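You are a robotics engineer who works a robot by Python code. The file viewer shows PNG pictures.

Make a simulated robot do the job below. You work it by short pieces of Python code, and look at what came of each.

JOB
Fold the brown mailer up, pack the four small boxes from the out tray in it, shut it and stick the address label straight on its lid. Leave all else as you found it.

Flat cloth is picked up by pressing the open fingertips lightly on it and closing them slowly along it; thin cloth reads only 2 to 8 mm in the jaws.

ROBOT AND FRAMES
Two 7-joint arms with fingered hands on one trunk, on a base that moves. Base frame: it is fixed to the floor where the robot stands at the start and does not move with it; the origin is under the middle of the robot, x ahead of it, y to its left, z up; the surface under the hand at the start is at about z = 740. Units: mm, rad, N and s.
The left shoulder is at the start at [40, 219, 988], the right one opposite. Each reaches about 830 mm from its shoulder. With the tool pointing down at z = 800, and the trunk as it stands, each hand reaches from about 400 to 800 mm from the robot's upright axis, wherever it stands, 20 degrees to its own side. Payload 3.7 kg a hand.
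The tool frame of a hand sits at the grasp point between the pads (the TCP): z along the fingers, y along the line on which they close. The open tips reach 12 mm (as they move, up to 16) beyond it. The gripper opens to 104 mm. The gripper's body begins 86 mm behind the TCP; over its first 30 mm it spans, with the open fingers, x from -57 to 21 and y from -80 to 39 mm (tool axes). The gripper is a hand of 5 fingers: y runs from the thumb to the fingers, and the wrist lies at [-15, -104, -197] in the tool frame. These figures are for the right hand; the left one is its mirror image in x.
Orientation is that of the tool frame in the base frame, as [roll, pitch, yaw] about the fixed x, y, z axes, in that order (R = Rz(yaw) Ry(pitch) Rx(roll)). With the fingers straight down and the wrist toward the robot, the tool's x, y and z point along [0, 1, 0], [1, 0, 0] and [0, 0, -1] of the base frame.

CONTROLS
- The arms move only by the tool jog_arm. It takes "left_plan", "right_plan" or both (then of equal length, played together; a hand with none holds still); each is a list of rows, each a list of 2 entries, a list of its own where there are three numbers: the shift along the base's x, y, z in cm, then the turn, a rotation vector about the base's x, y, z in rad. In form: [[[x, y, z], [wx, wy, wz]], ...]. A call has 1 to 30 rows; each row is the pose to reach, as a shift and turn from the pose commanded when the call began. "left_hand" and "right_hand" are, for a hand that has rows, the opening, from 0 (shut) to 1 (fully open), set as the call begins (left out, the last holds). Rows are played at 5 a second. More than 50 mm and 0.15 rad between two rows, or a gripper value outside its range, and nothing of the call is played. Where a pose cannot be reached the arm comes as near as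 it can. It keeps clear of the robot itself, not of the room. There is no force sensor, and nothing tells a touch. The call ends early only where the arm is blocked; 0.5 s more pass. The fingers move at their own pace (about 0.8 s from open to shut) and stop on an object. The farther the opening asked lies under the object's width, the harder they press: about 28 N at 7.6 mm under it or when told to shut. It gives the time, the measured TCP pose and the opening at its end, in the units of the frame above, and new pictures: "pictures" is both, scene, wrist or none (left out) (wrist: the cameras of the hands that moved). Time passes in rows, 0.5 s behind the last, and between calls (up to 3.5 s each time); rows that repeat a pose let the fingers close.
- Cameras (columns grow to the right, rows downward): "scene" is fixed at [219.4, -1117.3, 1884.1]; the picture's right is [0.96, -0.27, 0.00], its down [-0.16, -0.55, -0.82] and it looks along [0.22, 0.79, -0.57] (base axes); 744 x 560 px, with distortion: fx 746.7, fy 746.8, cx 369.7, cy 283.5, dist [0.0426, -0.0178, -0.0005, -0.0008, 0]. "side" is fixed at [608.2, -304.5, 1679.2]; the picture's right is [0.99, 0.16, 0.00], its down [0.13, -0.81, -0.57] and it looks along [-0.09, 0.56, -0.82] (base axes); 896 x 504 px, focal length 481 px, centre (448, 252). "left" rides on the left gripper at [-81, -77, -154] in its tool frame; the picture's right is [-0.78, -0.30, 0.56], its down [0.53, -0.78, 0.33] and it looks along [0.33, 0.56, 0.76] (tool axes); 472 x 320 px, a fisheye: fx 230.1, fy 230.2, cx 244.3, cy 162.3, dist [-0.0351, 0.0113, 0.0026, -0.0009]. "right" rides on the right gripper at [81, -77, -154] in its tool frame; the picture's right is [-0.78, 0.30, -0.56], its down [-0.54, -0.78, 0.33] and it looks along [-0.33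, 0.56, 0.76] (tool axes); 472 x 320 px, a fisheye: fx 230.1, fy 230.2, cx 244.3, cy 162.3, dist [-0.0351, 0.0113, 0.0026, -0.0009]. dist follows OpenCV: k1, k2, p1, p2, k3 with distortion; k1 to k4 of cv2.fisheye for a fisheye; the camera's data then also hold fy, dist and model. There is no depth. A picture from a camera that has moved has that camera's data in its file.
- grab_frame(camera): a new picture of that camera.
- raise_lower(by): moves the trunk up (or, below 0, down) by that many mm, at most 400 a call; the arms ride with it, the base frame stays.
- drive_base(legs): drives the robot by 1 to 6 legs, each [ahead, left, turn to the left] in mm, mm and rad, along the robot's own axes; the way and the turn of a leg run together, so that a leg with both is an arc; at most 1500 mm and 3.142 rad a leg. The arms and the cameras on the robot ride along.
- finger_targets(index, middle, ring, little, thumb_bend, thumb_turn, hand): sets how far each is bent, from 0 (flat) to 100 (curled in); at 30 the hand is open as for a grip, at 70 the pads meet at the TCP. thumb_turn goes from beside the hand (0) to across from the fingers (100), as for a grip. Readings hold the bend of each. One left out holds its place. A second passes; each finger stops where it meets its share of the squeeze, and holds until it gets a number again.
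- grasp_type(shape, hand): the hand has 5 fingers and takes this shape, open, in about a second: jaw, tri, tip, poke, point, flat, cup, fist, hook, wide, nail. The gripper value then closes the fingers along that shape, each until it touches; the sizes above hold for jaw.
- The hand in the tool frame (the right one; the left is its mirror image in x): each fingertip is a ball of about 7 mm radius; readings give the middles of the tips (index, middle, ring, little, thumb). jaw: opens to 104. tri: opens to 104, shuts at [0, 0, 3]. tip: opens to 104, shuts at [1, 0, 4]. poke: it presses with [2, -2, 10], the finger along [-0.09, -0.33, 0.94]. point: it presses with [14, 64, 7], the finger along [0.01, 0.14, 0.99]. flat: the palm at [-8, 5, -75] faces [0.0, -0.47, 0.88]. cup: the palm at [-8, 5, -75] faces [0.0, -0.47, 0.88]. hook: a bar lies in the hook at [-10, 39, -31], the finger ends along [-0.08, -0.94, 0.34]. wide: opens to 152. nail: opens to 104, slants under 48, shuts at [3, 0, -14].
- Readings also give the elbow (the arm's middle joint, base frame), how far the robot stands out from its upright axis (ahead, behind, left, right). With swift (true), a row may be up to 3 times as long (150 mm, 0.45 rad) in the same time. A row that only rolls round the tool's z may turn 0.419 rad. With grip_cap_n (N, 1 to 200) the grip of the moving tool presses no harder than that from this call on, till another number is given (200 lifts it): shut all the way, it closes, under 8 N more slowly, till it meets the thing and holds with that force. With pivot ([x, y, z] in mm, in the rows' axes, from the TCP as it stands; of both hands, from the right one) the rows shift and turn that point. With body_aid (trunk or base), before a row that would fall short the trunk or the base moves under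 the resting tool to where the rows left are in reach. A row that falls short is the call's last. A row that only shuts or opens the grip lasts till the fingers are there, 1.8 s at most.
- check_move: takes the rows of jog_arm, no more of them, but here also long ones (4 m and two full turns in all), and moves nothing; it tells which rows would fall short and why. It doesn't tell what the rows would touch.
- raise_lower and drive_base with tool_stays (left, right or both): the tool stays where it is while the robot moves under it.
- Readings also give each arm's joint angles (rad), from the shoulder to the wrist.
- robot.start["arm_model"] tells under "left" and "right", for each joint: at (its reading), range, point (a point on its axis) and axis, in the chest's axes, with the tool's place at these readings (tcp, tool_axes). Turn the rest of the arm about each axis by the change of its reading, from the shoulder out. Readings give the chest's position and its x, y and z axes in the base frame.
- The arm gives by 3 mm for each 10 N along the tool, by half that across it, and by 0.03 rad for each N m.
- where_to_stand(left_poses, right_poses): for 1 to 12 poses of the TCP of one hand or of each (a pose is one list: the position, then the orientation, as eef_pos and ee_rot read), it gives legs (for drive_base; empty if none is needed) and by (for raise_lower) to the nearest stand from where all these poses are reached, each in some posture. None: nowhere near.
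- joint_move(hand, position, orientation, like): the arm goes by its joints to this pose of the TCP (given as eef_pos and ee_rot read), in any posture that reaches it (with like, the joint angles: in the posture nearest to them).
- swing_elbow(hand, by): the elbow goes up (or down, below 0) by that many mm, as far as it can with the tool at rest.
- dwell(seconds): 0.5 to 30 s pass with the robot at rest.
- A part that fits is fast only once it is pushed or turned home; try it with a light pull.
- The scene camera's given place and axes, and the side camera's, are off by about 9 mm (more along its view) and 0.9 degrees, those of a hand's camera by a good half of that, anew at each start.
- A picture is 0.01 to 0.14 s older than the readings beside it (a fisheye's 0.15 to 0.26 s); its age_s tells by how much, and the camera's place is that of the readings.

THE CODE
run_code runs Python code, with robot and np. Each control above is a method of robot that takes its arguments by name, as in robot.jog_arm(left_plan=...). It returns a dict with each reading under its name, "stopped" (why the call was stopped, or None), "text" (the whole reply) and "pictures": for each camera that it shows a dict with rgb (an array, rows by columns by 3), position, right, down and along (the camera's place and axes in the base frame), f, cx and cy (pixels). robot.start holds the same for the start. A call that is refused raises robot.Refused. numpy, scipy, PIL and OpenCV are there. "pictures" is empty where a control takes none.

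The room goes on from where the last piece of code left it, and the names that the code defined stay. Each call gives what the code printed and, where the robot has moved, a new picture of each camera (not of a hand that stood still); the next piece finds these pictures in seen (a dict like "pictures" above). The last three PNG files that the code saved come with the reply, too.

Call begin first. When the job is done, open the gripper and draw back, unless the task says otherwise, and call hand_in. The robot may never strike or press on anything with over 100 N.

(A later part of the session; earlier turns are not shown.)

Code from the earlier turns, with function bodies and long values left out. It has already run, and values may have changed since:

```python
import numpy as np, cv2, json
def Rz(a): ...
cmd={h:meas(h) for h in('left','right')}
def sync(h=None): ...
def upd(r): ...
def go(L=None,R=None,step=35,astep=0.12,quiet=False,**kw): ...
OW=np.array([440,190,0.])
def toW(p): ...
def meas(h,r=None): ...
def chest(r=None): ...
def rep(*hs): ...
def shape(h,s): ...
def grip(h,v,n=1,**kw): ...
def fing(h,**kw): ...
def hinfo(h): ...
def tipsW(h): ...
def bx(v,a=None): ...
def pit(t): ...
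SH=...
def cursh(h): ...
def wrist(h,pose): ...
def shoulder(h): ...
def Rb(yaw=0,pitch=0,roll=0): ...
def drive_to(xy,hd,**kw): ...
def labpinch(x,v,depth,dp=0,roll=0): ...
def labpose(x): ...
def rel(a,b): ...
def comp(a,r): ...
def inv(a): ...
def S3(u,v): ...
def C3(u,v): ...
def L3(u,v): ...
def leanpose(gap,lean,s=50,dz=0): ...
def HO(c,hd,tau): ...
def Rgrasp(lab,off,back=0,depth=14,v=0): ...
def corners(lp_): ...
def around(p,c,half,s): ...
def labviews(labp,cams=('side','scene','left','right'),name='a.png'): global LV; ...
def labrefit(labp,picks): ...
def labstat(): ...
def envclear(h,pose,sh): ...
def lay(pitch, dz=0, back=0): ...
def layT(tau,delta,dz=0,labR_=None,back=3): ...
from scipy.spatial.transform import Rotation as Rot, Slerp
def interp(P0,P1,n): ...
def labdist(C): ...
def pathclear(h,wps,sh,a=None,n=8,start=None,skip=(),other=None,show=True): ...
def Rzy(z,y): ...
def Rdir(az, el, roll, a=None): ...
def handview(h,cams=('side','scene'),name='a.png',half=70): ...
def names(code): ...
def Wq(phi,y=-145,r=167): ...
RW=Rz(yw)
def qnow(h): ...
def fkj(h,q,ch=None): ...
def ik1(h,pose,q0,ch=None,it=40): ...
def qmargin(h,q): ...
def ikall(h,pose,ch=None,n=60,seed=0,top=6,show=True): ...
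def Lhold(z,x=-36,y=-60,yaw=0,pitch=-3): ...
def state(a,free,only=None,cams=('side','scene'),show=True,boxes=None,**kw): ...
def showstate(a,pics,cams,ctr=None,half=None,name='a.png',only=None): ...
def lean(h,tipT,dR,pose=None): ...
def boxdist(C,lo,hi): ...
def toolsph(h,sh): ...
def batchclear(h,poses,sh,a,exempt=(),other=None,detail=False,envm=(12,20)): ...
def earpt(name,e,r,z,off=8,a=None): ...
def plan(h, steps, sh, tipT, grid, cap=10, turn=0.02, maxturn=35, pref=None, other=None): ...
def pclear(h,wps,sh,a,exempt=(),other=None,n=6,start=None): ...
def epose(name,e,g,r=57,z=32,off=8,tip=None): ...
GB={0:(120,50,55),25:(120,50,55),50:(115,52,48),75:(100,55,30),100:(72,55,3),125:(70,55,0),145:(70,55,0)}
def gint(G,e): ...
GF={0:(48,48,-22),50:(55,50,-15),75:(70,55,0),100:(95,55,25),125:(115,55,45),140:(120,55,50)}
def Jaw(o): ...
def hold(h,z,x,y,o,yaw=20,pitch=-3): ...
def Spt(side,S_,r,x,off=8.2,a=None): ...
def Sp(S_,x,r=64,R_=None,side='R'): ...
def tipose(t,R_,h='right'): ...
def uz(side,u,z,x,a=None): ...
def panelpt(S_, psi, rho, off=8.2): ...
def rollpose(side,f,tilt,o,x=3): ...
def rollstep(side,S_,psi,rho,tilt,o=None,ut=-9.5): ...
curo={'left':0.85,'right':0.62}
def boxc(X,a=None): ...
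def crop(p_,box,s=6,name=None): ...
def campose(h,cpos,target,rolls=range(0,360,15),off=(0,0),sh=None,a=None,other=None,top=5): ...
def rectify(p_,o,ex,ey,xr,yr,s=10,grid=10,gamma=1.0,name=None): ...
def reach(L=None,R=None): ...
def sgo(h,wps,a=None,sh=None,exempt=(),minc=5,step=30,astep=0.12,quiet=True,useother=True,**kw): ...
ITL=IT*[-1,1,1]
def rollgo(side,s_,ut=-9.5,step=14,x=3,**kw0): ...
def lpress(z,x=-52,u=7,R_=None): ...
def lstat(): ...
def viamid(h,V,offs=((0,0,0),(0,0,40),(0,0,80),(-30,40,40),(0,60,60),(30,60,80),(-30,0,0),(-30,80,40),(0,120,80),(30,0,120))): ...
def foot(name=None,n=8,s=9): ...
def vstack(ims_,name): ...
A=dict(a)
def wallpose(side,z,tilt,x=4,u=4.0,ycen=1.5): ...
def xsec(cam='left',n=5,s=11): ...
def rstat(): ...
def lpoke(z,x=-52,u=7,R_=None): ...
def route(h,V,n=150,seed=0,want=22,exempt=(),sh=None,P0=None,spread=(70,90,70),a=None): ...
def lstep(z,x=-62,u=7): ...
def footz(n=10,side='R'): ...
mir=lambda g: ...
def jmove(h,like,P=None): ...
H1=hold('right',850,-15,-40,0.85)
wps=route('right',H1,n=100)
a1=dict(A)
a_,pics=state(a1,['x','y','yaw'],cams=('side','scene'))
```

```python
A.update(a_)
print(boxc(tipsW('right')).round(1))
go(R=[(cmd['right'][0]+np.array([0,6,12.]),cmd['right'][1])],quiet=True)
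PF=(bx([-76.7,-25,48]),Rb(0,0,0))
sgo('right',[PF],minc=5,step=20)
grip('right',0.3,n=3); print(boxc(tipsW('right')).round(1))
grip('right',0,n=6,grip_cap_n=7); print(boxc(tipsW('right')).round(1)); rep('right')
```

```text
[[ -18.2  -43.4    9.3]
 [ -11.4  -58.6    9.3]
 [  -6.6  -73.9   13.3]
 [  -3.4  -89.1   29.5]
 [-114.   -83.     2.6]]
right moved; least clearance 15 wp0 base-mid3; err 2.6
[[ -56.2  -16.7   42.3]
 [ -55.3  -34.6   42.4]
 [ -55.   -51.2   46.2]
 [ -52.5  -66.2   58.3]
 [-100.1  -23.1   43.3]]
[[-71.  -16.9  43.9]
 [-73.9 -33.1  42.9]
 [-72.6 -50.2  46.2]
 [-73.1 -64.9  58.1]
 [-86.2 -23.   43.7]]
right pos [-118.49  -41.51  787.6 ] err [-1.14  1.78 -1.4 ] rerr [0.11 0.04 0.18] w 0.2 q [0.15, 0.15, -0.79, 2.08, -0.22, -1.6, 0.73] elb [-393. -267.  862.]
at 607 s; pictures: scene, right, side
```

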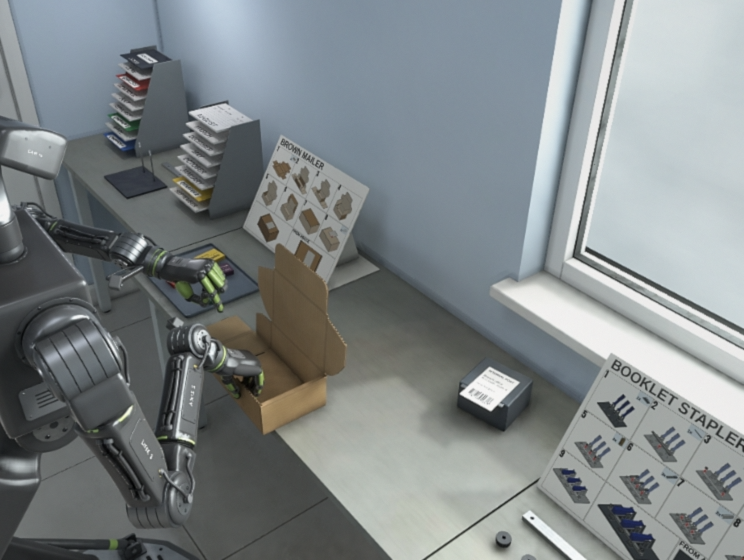

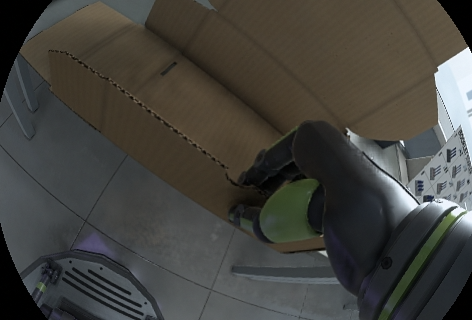

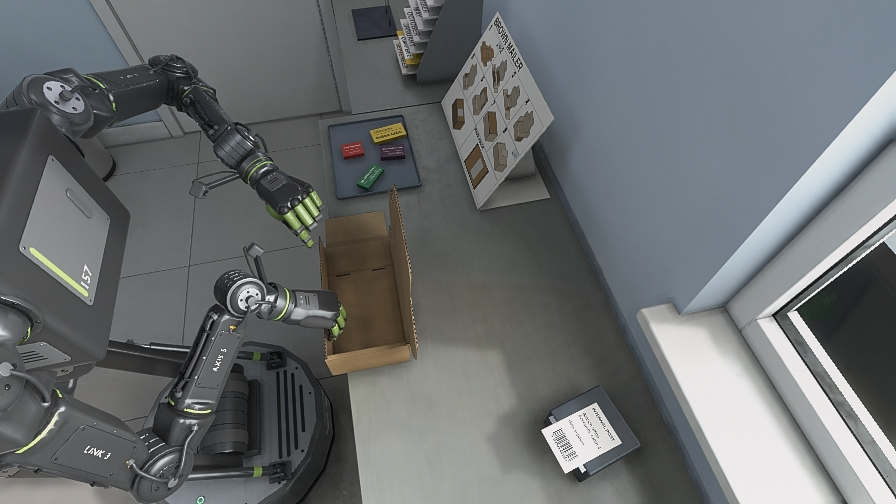

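```python
go(R=[(cmd['right'][0]+np.array([0,-100,0.]),cmd['right'][1])],step=10)
a1=dict(A); a1['y']-=100; a1['yaw']=-2
a_,pics=state(a1,['x','y','yaw'],cams=('side','scene'))
```

```text
right pos [-117.87 -143.11  788.5 ] err [-0.52  0.18 -0.5 ] rerr [ 0.23 -0.08  0.18] w 0.2 q [0.07, 0.44, -0.61, 2.22, 0.0, -1.5, 0.71] elb [-417. -359.  884.]
{'x': -40.6, 'y': -122.8, 'yaw': -3.0} n [617, 488] med 0.47
at 609 s; pictures: scene, right, side, a.png
```

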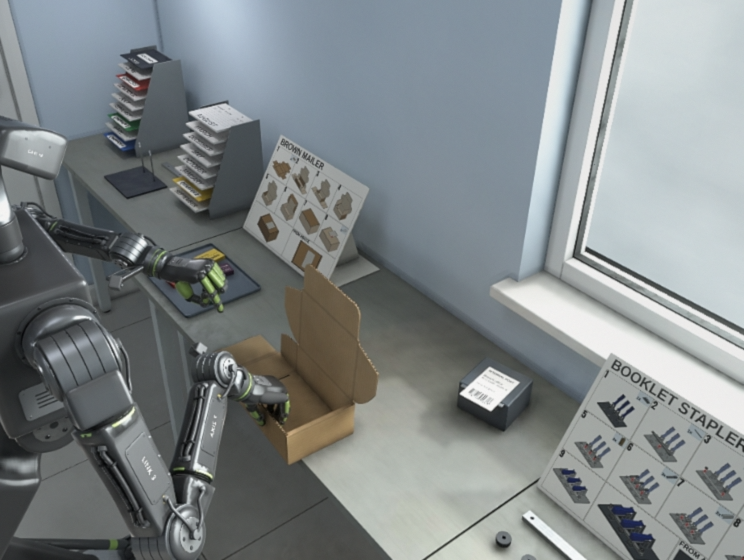

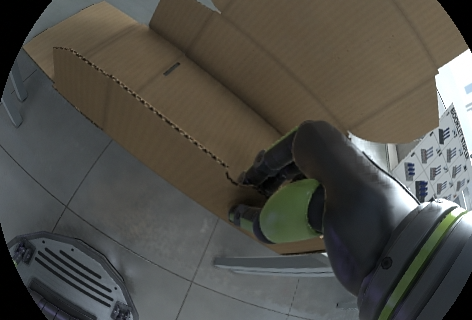

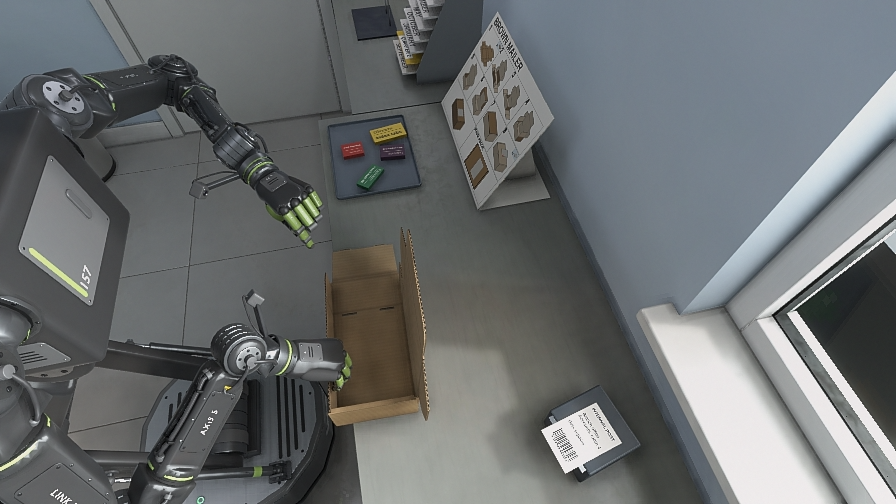

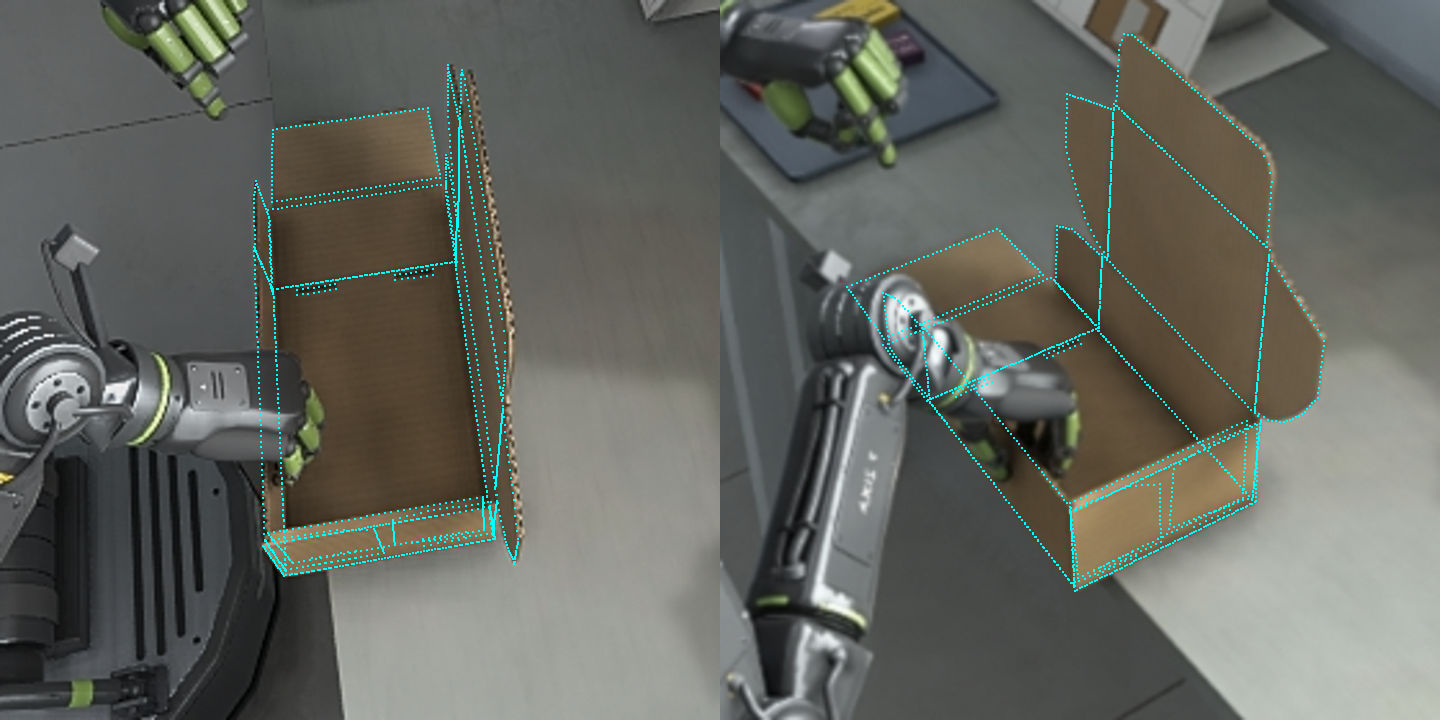

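```python
A.update(a_)
go(R=[(cmd['right'][0]+np.array([0,0,0.]),Rz(5)@cmd['right'][1])],astep=0.03,quiet=True)
grip('right',0.85,n=4,grip_cap_n=200); curo['right']=0.85
a1=dict(A); a1['y']+=6; a1['yaw']=2
a_,pics=state(a1,['x','y','yaw','F','B'],cams=('side','scene'),show=False); A.update(a_)
sgo('right',[hold('right',760,-15,-40,0.85)],minc=5,step=20)
for z in (750,746,742):
    go(R=[hold('right',z,-15,-40,0.85)],quiet=True); print(z,(meas('right')[0]-cmd['right'][0]).round(1),tipsW('right')[:,2].round(1))
shape('left','point'); fing('left',thumb_bend=30); fing('left',thumb_turn=10); fing('left',thumb_bend=100); hinfo('left')
othH=(meas('right'),cursh('right'))
for name,G in (('BEL',GB),('FEL',GF)):
    for e in (-12,0,25,50,75,100,125,137):
        a2=dict(A); a2[name]=max(e,0)
        if name=='FEL': a2['BEL']=92
        P=epose(name,e,mir(gint(G,e)),tip=ITL)
        b,w=batchclear('left',[P],cursh('left'),a2,[(name,'idx')],othH,True)
        print(name,e,b.round(),w,P[0].round(),round(np.linalg.norm(wrist('left',P)-shoulder('left'))))
```

```text
{'x': -40.9, 'y': -122.8, 'yaw': -3.3, 'F': 90.8, 'B': 84.5} n [640, 508] med 0.47
right moved; least clearance 10 wp0 base-mid3; err 3.5
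750 [ 0.3  0.9 -0.3] [750.3 750.1 754.  771.1 744.6]
746 [0.8 0.6 2.9] [750.2 751.2 753.9 771.  743.1]
742 [1.  1.5 7. ] [750.9 752.  754.8 771.9 742.6]
left fingers w 40.0 bend [29.0, 100.0, 99.0, 99.0, 100.0, 54.0] tips [[-13.5, 62.9, -1.0], [10.9, -7.2, -58.0], [24.1, -10.0, -61.2], [36.1, -10.4, -65.7], [-44.9, 33.8, -36.1]]
BEL -12 [13.] ['BEL-th3'] [ 49.  94. 742.] 639
BEL 0 [15.] ['table-lit2'] [ 38.  98. 742.] 629
BEL 25 [12.] ['IL-ring2'] [ 13.  97. 742.] 608
BEL 50 [13.] ['IL-ring2'] [ -7.  86. 740.] 586
BEL 75 [15.] ['IL-ring2'] [-16.  66. 737.] 560
BEL 100 [17.] ['SL-mid2'] [-18.  42. 736.] 522
BEL 125 [18.] ['SL-mid2'] [-11.  17. 737.] 525
BEL 137 [18.] ['SL-mid2'] [ -5.   7. 737.] 529
FEL -12 [28.] ['SL-idx3'] [-123.  105.  737.] 440
FEL 0 [24.] ['SL-idx3'] [-111.  107.  737.] 448
FEL 25 [18.] ['IL-mid2'] [-87. 103. 737.] 465
FEL 50 [16.] ['IL-th2'] [-67.  89. 736.] 480
FEL 75 [18.] ['IL-mid2'] [-58.  69. 737.] 493
FEL 100 [15.] ['PL-ring2'] [-59.  44. 737.] 519
FEL 125 [11.] ['FEL-th3'] [-70.  23. 741.] 526
FEL 137 [2.] ['FEL-th3'] [-78.  14. 743.] 523
at 621 s; pictures: scene, right, left, side
```

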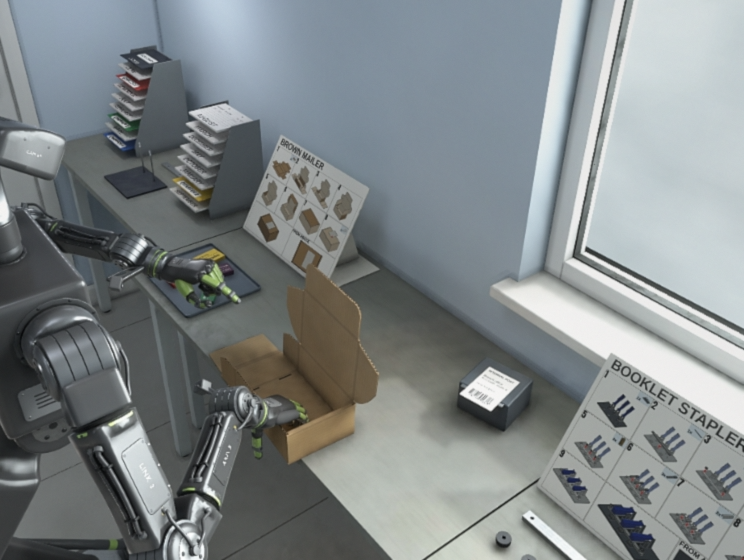

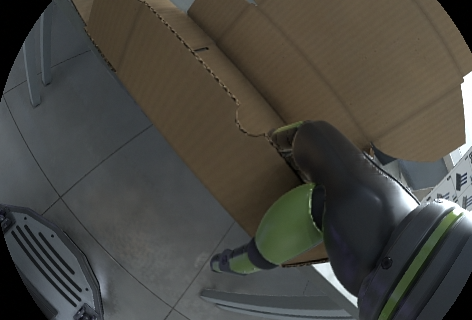

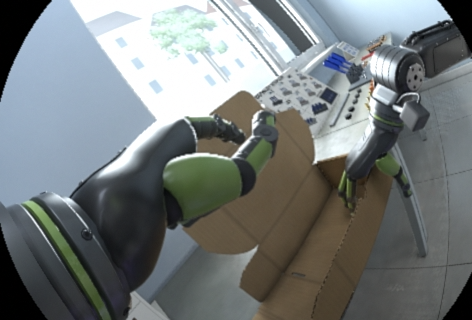

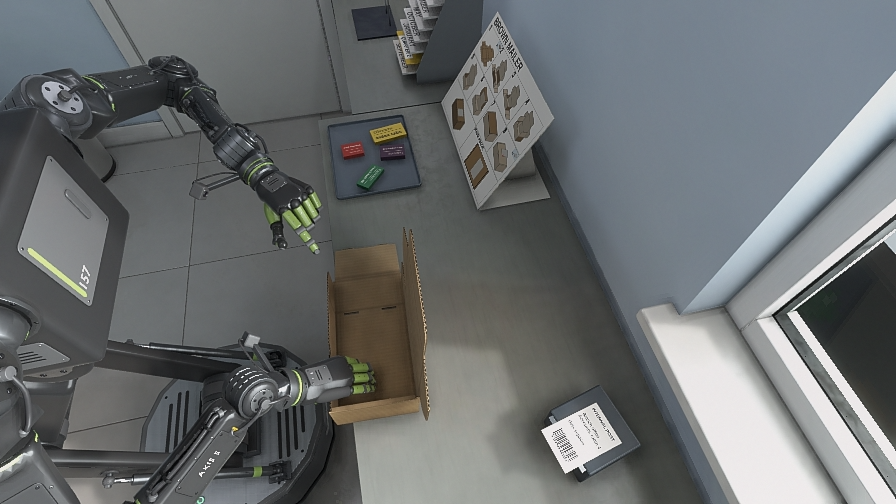

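```python
go(R=[hold('right',760,-15,-40,0.85)],quiet=True)
print(SH['pointS'])
fing('left',thumb_bend=30); hinfo('left'); fing('left',thumb_turn=10); hinfo('left'); fing('left',thumb_turn=10); fing('left',thumb_bend=100); hinfo('left')
sgo('left',[(cmd['left'][0]+np.array([-70,90,0.]),cmd['left'][1])],minc=10) if False else None
drive_to((-490,-25),-15,tool_stays='both')
upd(robot.raise_lower(by=-35,tool_stays='both')); sync(); rep(); print(chest()[0])
```

```text
[[ 14.4  62.6  -0.4]
 [ -9.8  -7.  -56.6]
 [-25.1  -9.8 -62.3]
 [-37.2 -10.5 -66.9]
 [ 37.2  39.6 -45.1]]
left fingers w 128.3 bend [29.0, 100.0, 99.0, 99.0, 33.0, 25.0] tips [[-13.5, 62.9, -1.0], [10.9, -7.2, -58.0], [24.1, -10.0, -61.2], [36.7, -10.1, -64.8], [-96.5, -43.7, -46.6]]
left fingers w 134.4 bend [29.0, 100.0, 99.0, 99.0, 35.0, 11.0] tips [[-13.5, 62.9, -1.0], [10.9, -7.2, -58.0], [24.1, -10.0, -61.2], [37.0, -10.3, -64.7], [-105.3, -35.3, -67.1]]
left fingers w 48.4 bend [29.0, 100.0, 99.0, 99.0, 100.0, 37.0] tips [[-13.5, 62.9, -1.0], [10.9, -7.2, -58.0], [24.1, -10.0, -61.2], [37.0, -10.3, -64.7], [-51.7, 39.4, -46.0]]
robot (array([-486.79,  -23.53]), np.float64(-14.88073178135161)) chest [-488.37  -24.5  1175.  ]
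left pos [-106.29   32.65  958.3 ] err [0. 0. 0.] rerr [0. 0. 0.] w 30.3 q [-0.43, 1.25, -0.1, 2.51, 0.17, -0.25, 0.82] elb [-340.  475. 1073.]
right pos [-111.44 -164.5   760.1 ] err [0. 0. 0.] rerr [0. 0. 0.] w 88.1 q [0.25, 0.4, -0.78, 1.99, 0.24, -1.2, 0.36] elb [-453. -375.  887.]
[-488.41  -24.6  1175.  ]
at 631 s; pictures: scene, right, left, side
```

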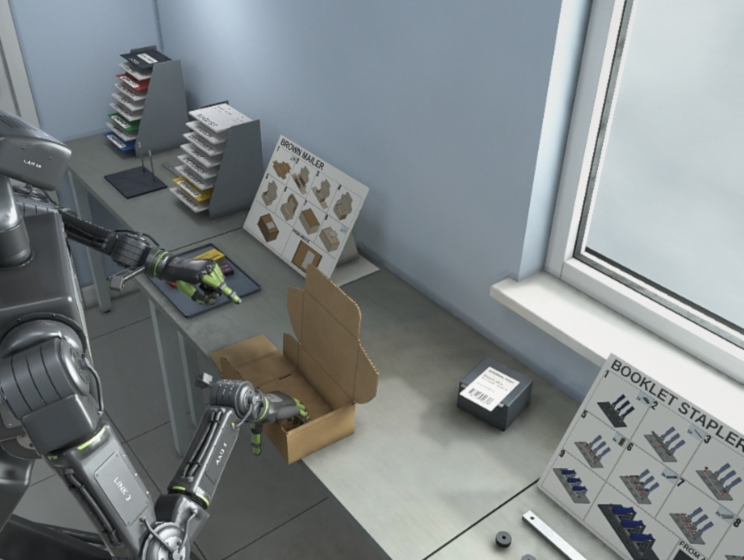

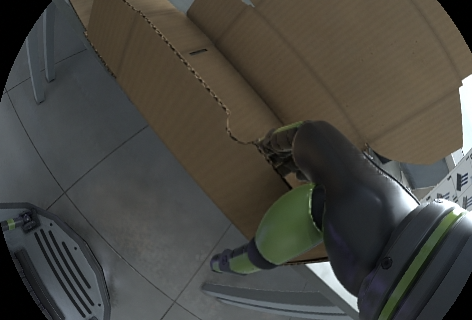

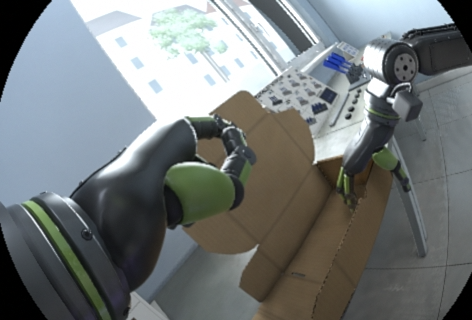

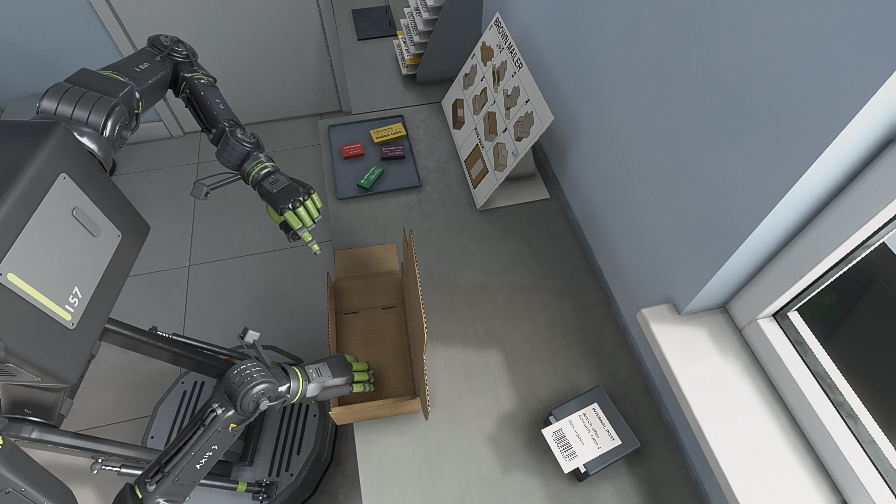

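```python
a_,pics=state(A,['x','y','yaw','F','B'],cams=('side','scene'),show=False); A.update(a_)
LP=lambda name,e,**k: epose(name,e,mir(gint(GB if name[0]=='B' else GF,e)),tip=ITL,**k)
P0=LP('BEL',-12,r=110,z=110); P0=(P0[0]+np.array([-60,0,0]),P0[1])
print(np.linalg.norm(wrist('left',P0)-shoulder('left')))
wps=route('left',P0,n=150); sgo('left',wps,minc=10)
upd(robot.raise_lower(by=-45,tool_stays='both')); sync(); rep(); print(chest()[0])
for e in (-12,0,25,50): print(round(np.linalg.norm(wrist('left',LP('BEL',e))-shoulder('left'))))
print(np.linalg.norm(wrist('right',hold('right',742,-15,-40,0.85))-shoulder('right')))
```

```text
{'x': -37.9, 'y': -121.9, 'yaw': -3.8, 'F': 91.0, 'B': 84.5} n [645, 512] med 0.46
531.7945287975024
route clear -12 torso-cam
left moved; least clearance 58 wp2 BEL-idx3; err 2.7
left pos [  8.84 144.23 822.1 ] err [0. 0. 0.] rerr [0. 0. 0.] w 30.3 q [0.62, 1.11, -0.86, 1.3, -0.65, 1.17, 2.05] elb [-229.  418. 1011.]
right pos [-110.93 -164.82  760.2 ] err [0. 0. 0.] rerr [0. 0. 0.] w 88.1 q [0.31, 0.4, -0.76, 2.09, 0.29, -1.34, 0.37] elb [-433. -382.  850.]
[-486.87  -22.41 1129.1 ]
571
562
541
518
353.5420605035073
at 637 s; pictures: scene, left, side
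```

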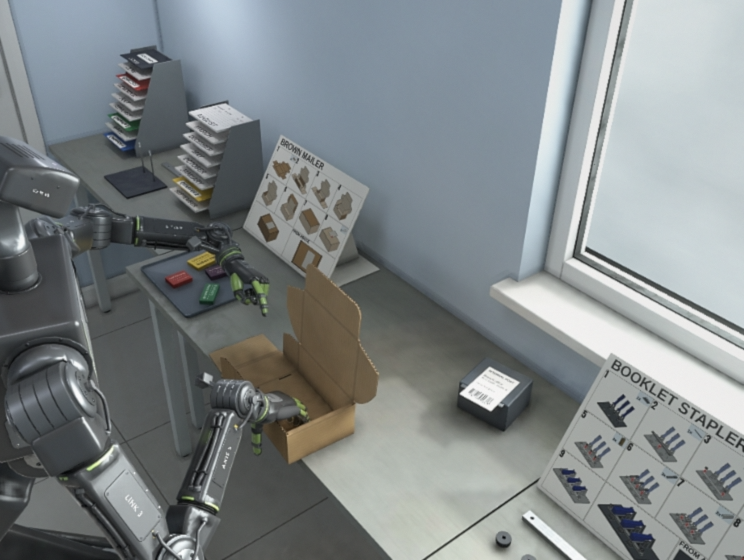

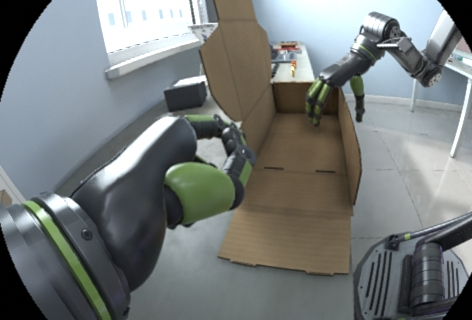

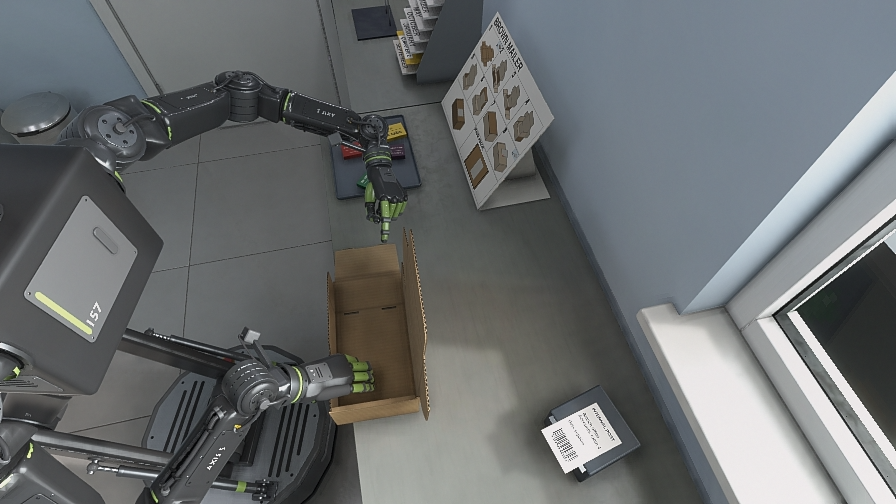

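```python
a_,pics=state(A,['x','y','yaw','F','B'],cams=('side','scene','left'),show=False); A.update(a_)
for z in (752,746,741):
    go(R=[hold('right',z,-15,-40,0.85)],quiet=True); print(z,(meas('right')[0]-cmd['right'][0]).round(1))
sgo('left',[LP('BEL',-14,r=105,z=70),LP('BEL',-14,r=100,z=36),LP('BEL',-14,r=57,z=32)],minc=8,step=25)
print(reach(L=[LP('BEL',e) for e in (0,25,50,75,100,125,137)]))
a_,pics=state(A,['x','y','yaw','F','B'],cams=('side','scene','left'),show=True); A.update(a_)
print(boxc(tipsW('left')[0]))
```

```text
{'x': -37.8, 'y': -121.6, 'yaw': -3.7, 'F': 91.3, 'B': 84.6} n [645, 512, 537] med 0.49
752 [0.7 1.1 0.8]
746 [1.7 0.4 3.9]
741 [ 2.5 -0.5  8. ]
left moved; least clearance 11 wp2 BEL-idx3; err 2.8
True
{'x': -37.6, 'y': -121.4, 'yaw': -3.8, 'F': 91.0, 'B': 84.3} n [670, 539, 440] med 0.59
[ 97.81 171.4   32.96]
at 642 s; pictures: scene, right, left, side, a.png
```

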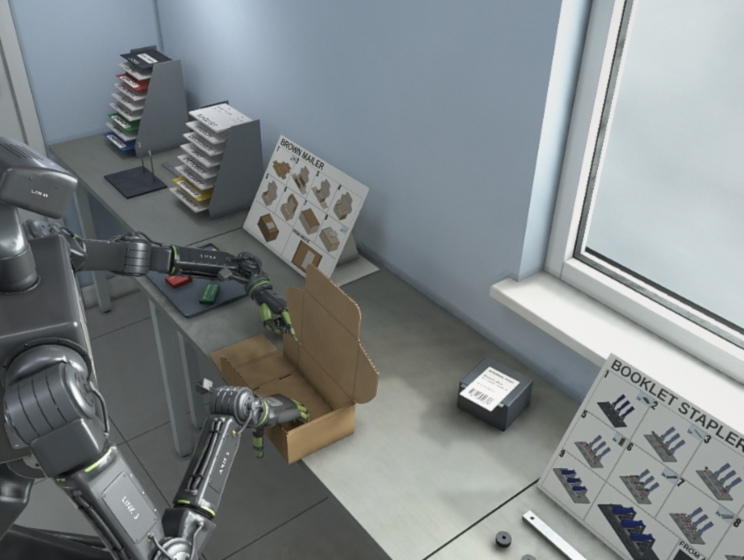

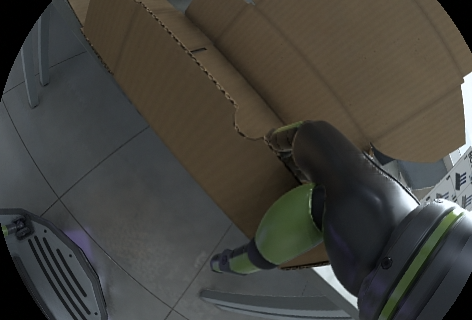

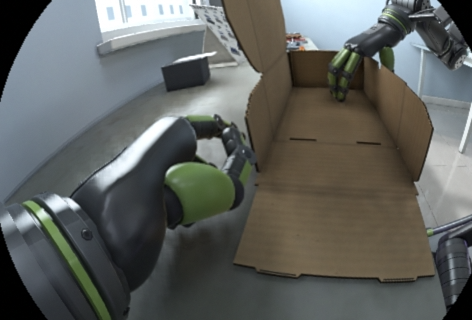

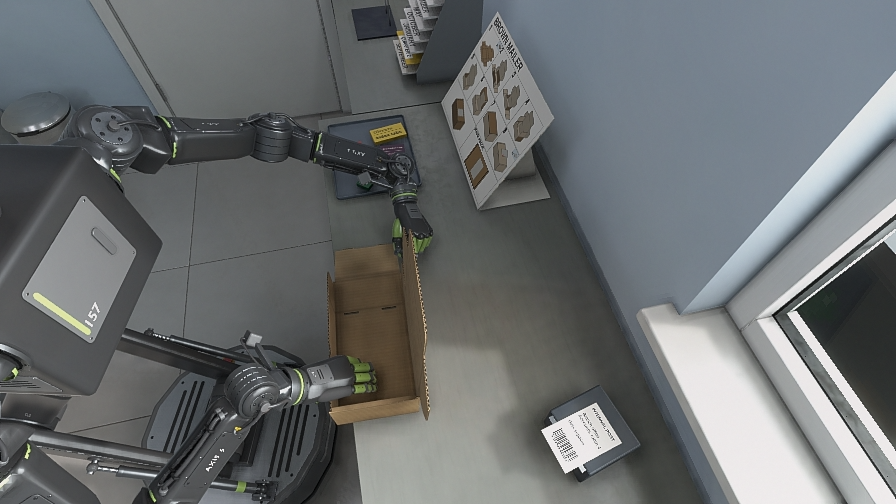

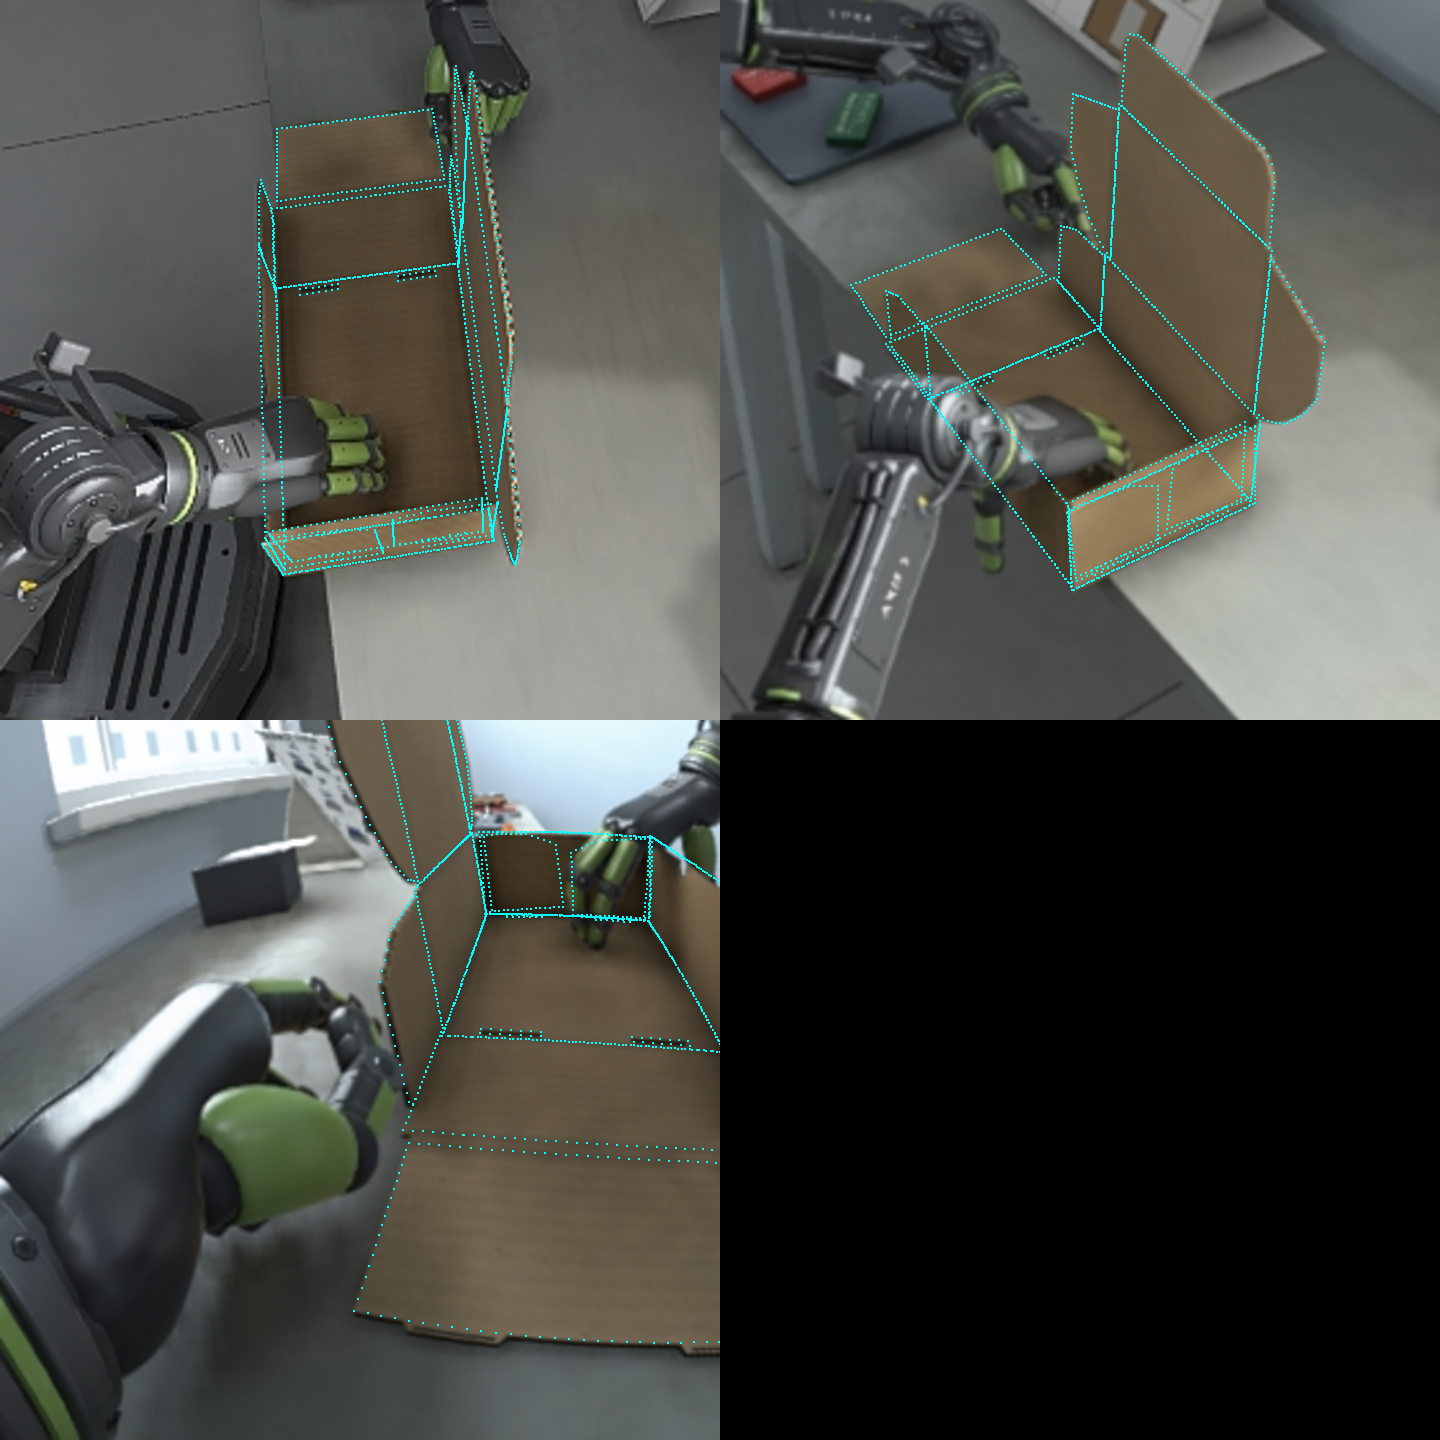

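```python
go(L=[LP('BEL',e) for e in (0,12,25,37,50,62,75)],step=14,quiet=True); lstat()
a1=dict(A); a1['BEL']=72
a_,pics=state(a1,['x','y','yaw','B','BEL'],cams=('side','scene','left'),show=True)
```

```text
left tip [ 25.1 138.4  31.2] u 256.7 err [0.2 0.7 0.1] tipT [12.9 62.4  0.2]
{'x': -37.8, 'y': -121.6, 'yaw': -3.7, 'B': 84.5, 'BEL': 76.4} n [693, 521, 411] med 0.5
at 644 s; pictures: scene, left, side, a.png
```

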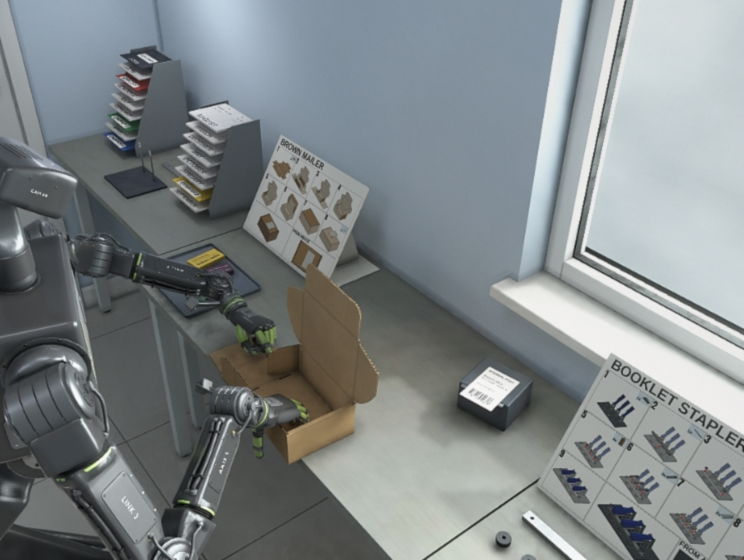

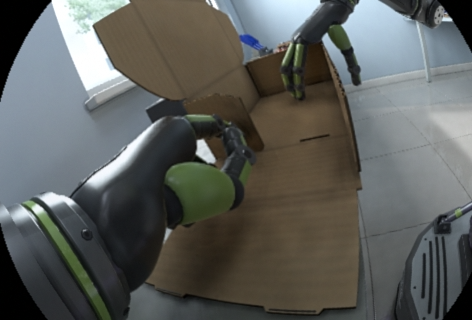

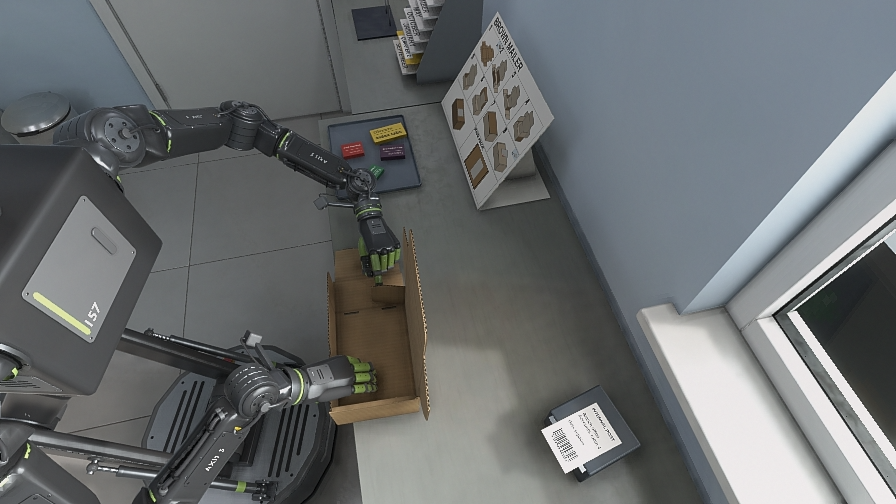

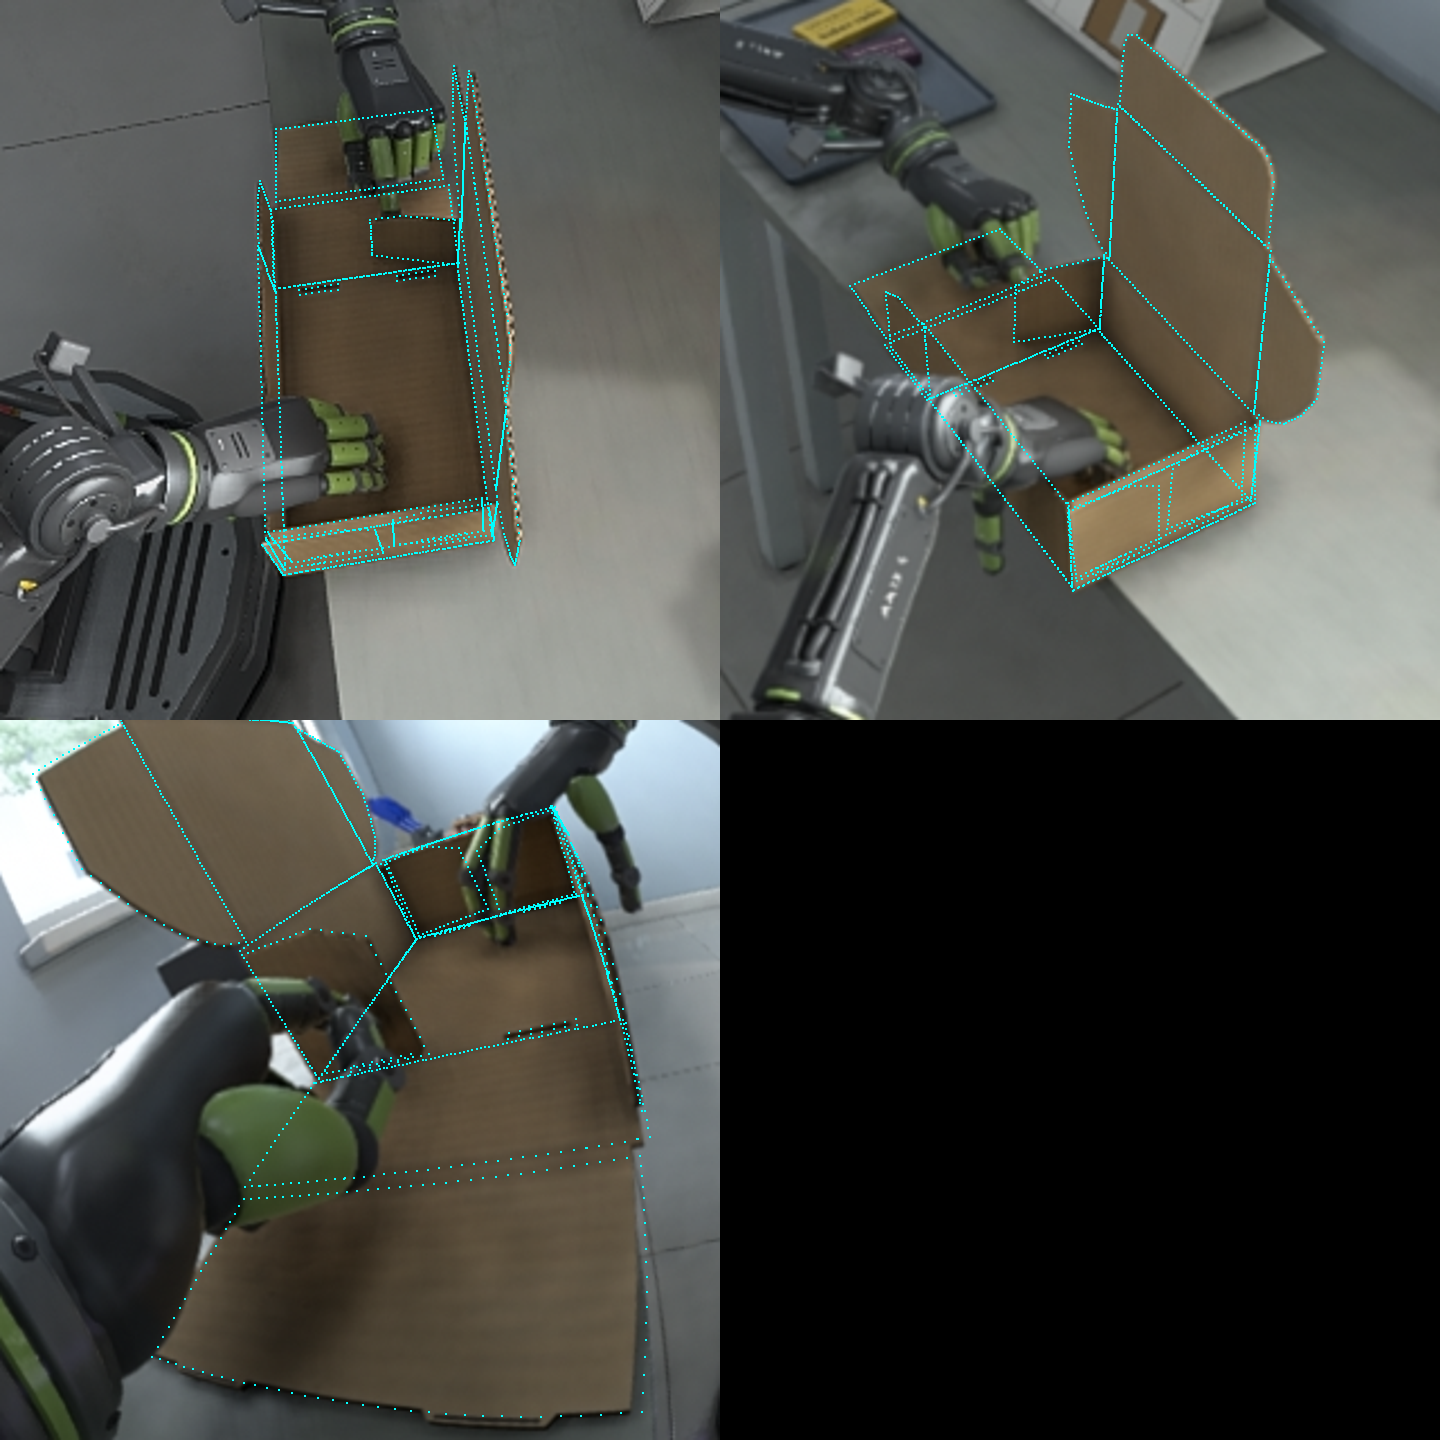

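```python
go(L=[LP('BEL',e) for e in (88,100,112,124,133,133)],step=14,quiet=True); lstat()
a1=dict(A); a1['BEL']=133
a_,pics=state(a1,['x','y','yaw','B','BEL'],cams=('side','scene','left'),show=False)
go(L=[LP('BEL',e) for e in (120,105,90,75,68)],step=14,quiet=True)
a1=dict(a_); a1['BEL']=90
a_,pics=state(a1,['x','y','yaw','B','BEL'],cams=('side','scene','left'),show=True)
```

```text
left tip [29.8 83.  31.1] u 201.3 err [-0.3  1.1 -0.5] tipT [14.  62.5  0.4]
{'x': -38.1, 'y': -122.2, 'yaw': -3.8, 'B': 84.6, 'BEL': 134.2} n [665, 519, 407] med 0.49
{'x': -37.4, 'y': -121.5, 'yaw': -3.7, 'B': 84.6, 'BEL': 89.9} n [677, 532, 468] med 0.51
at 648 s; pictures: scene, left, side, a.png
```

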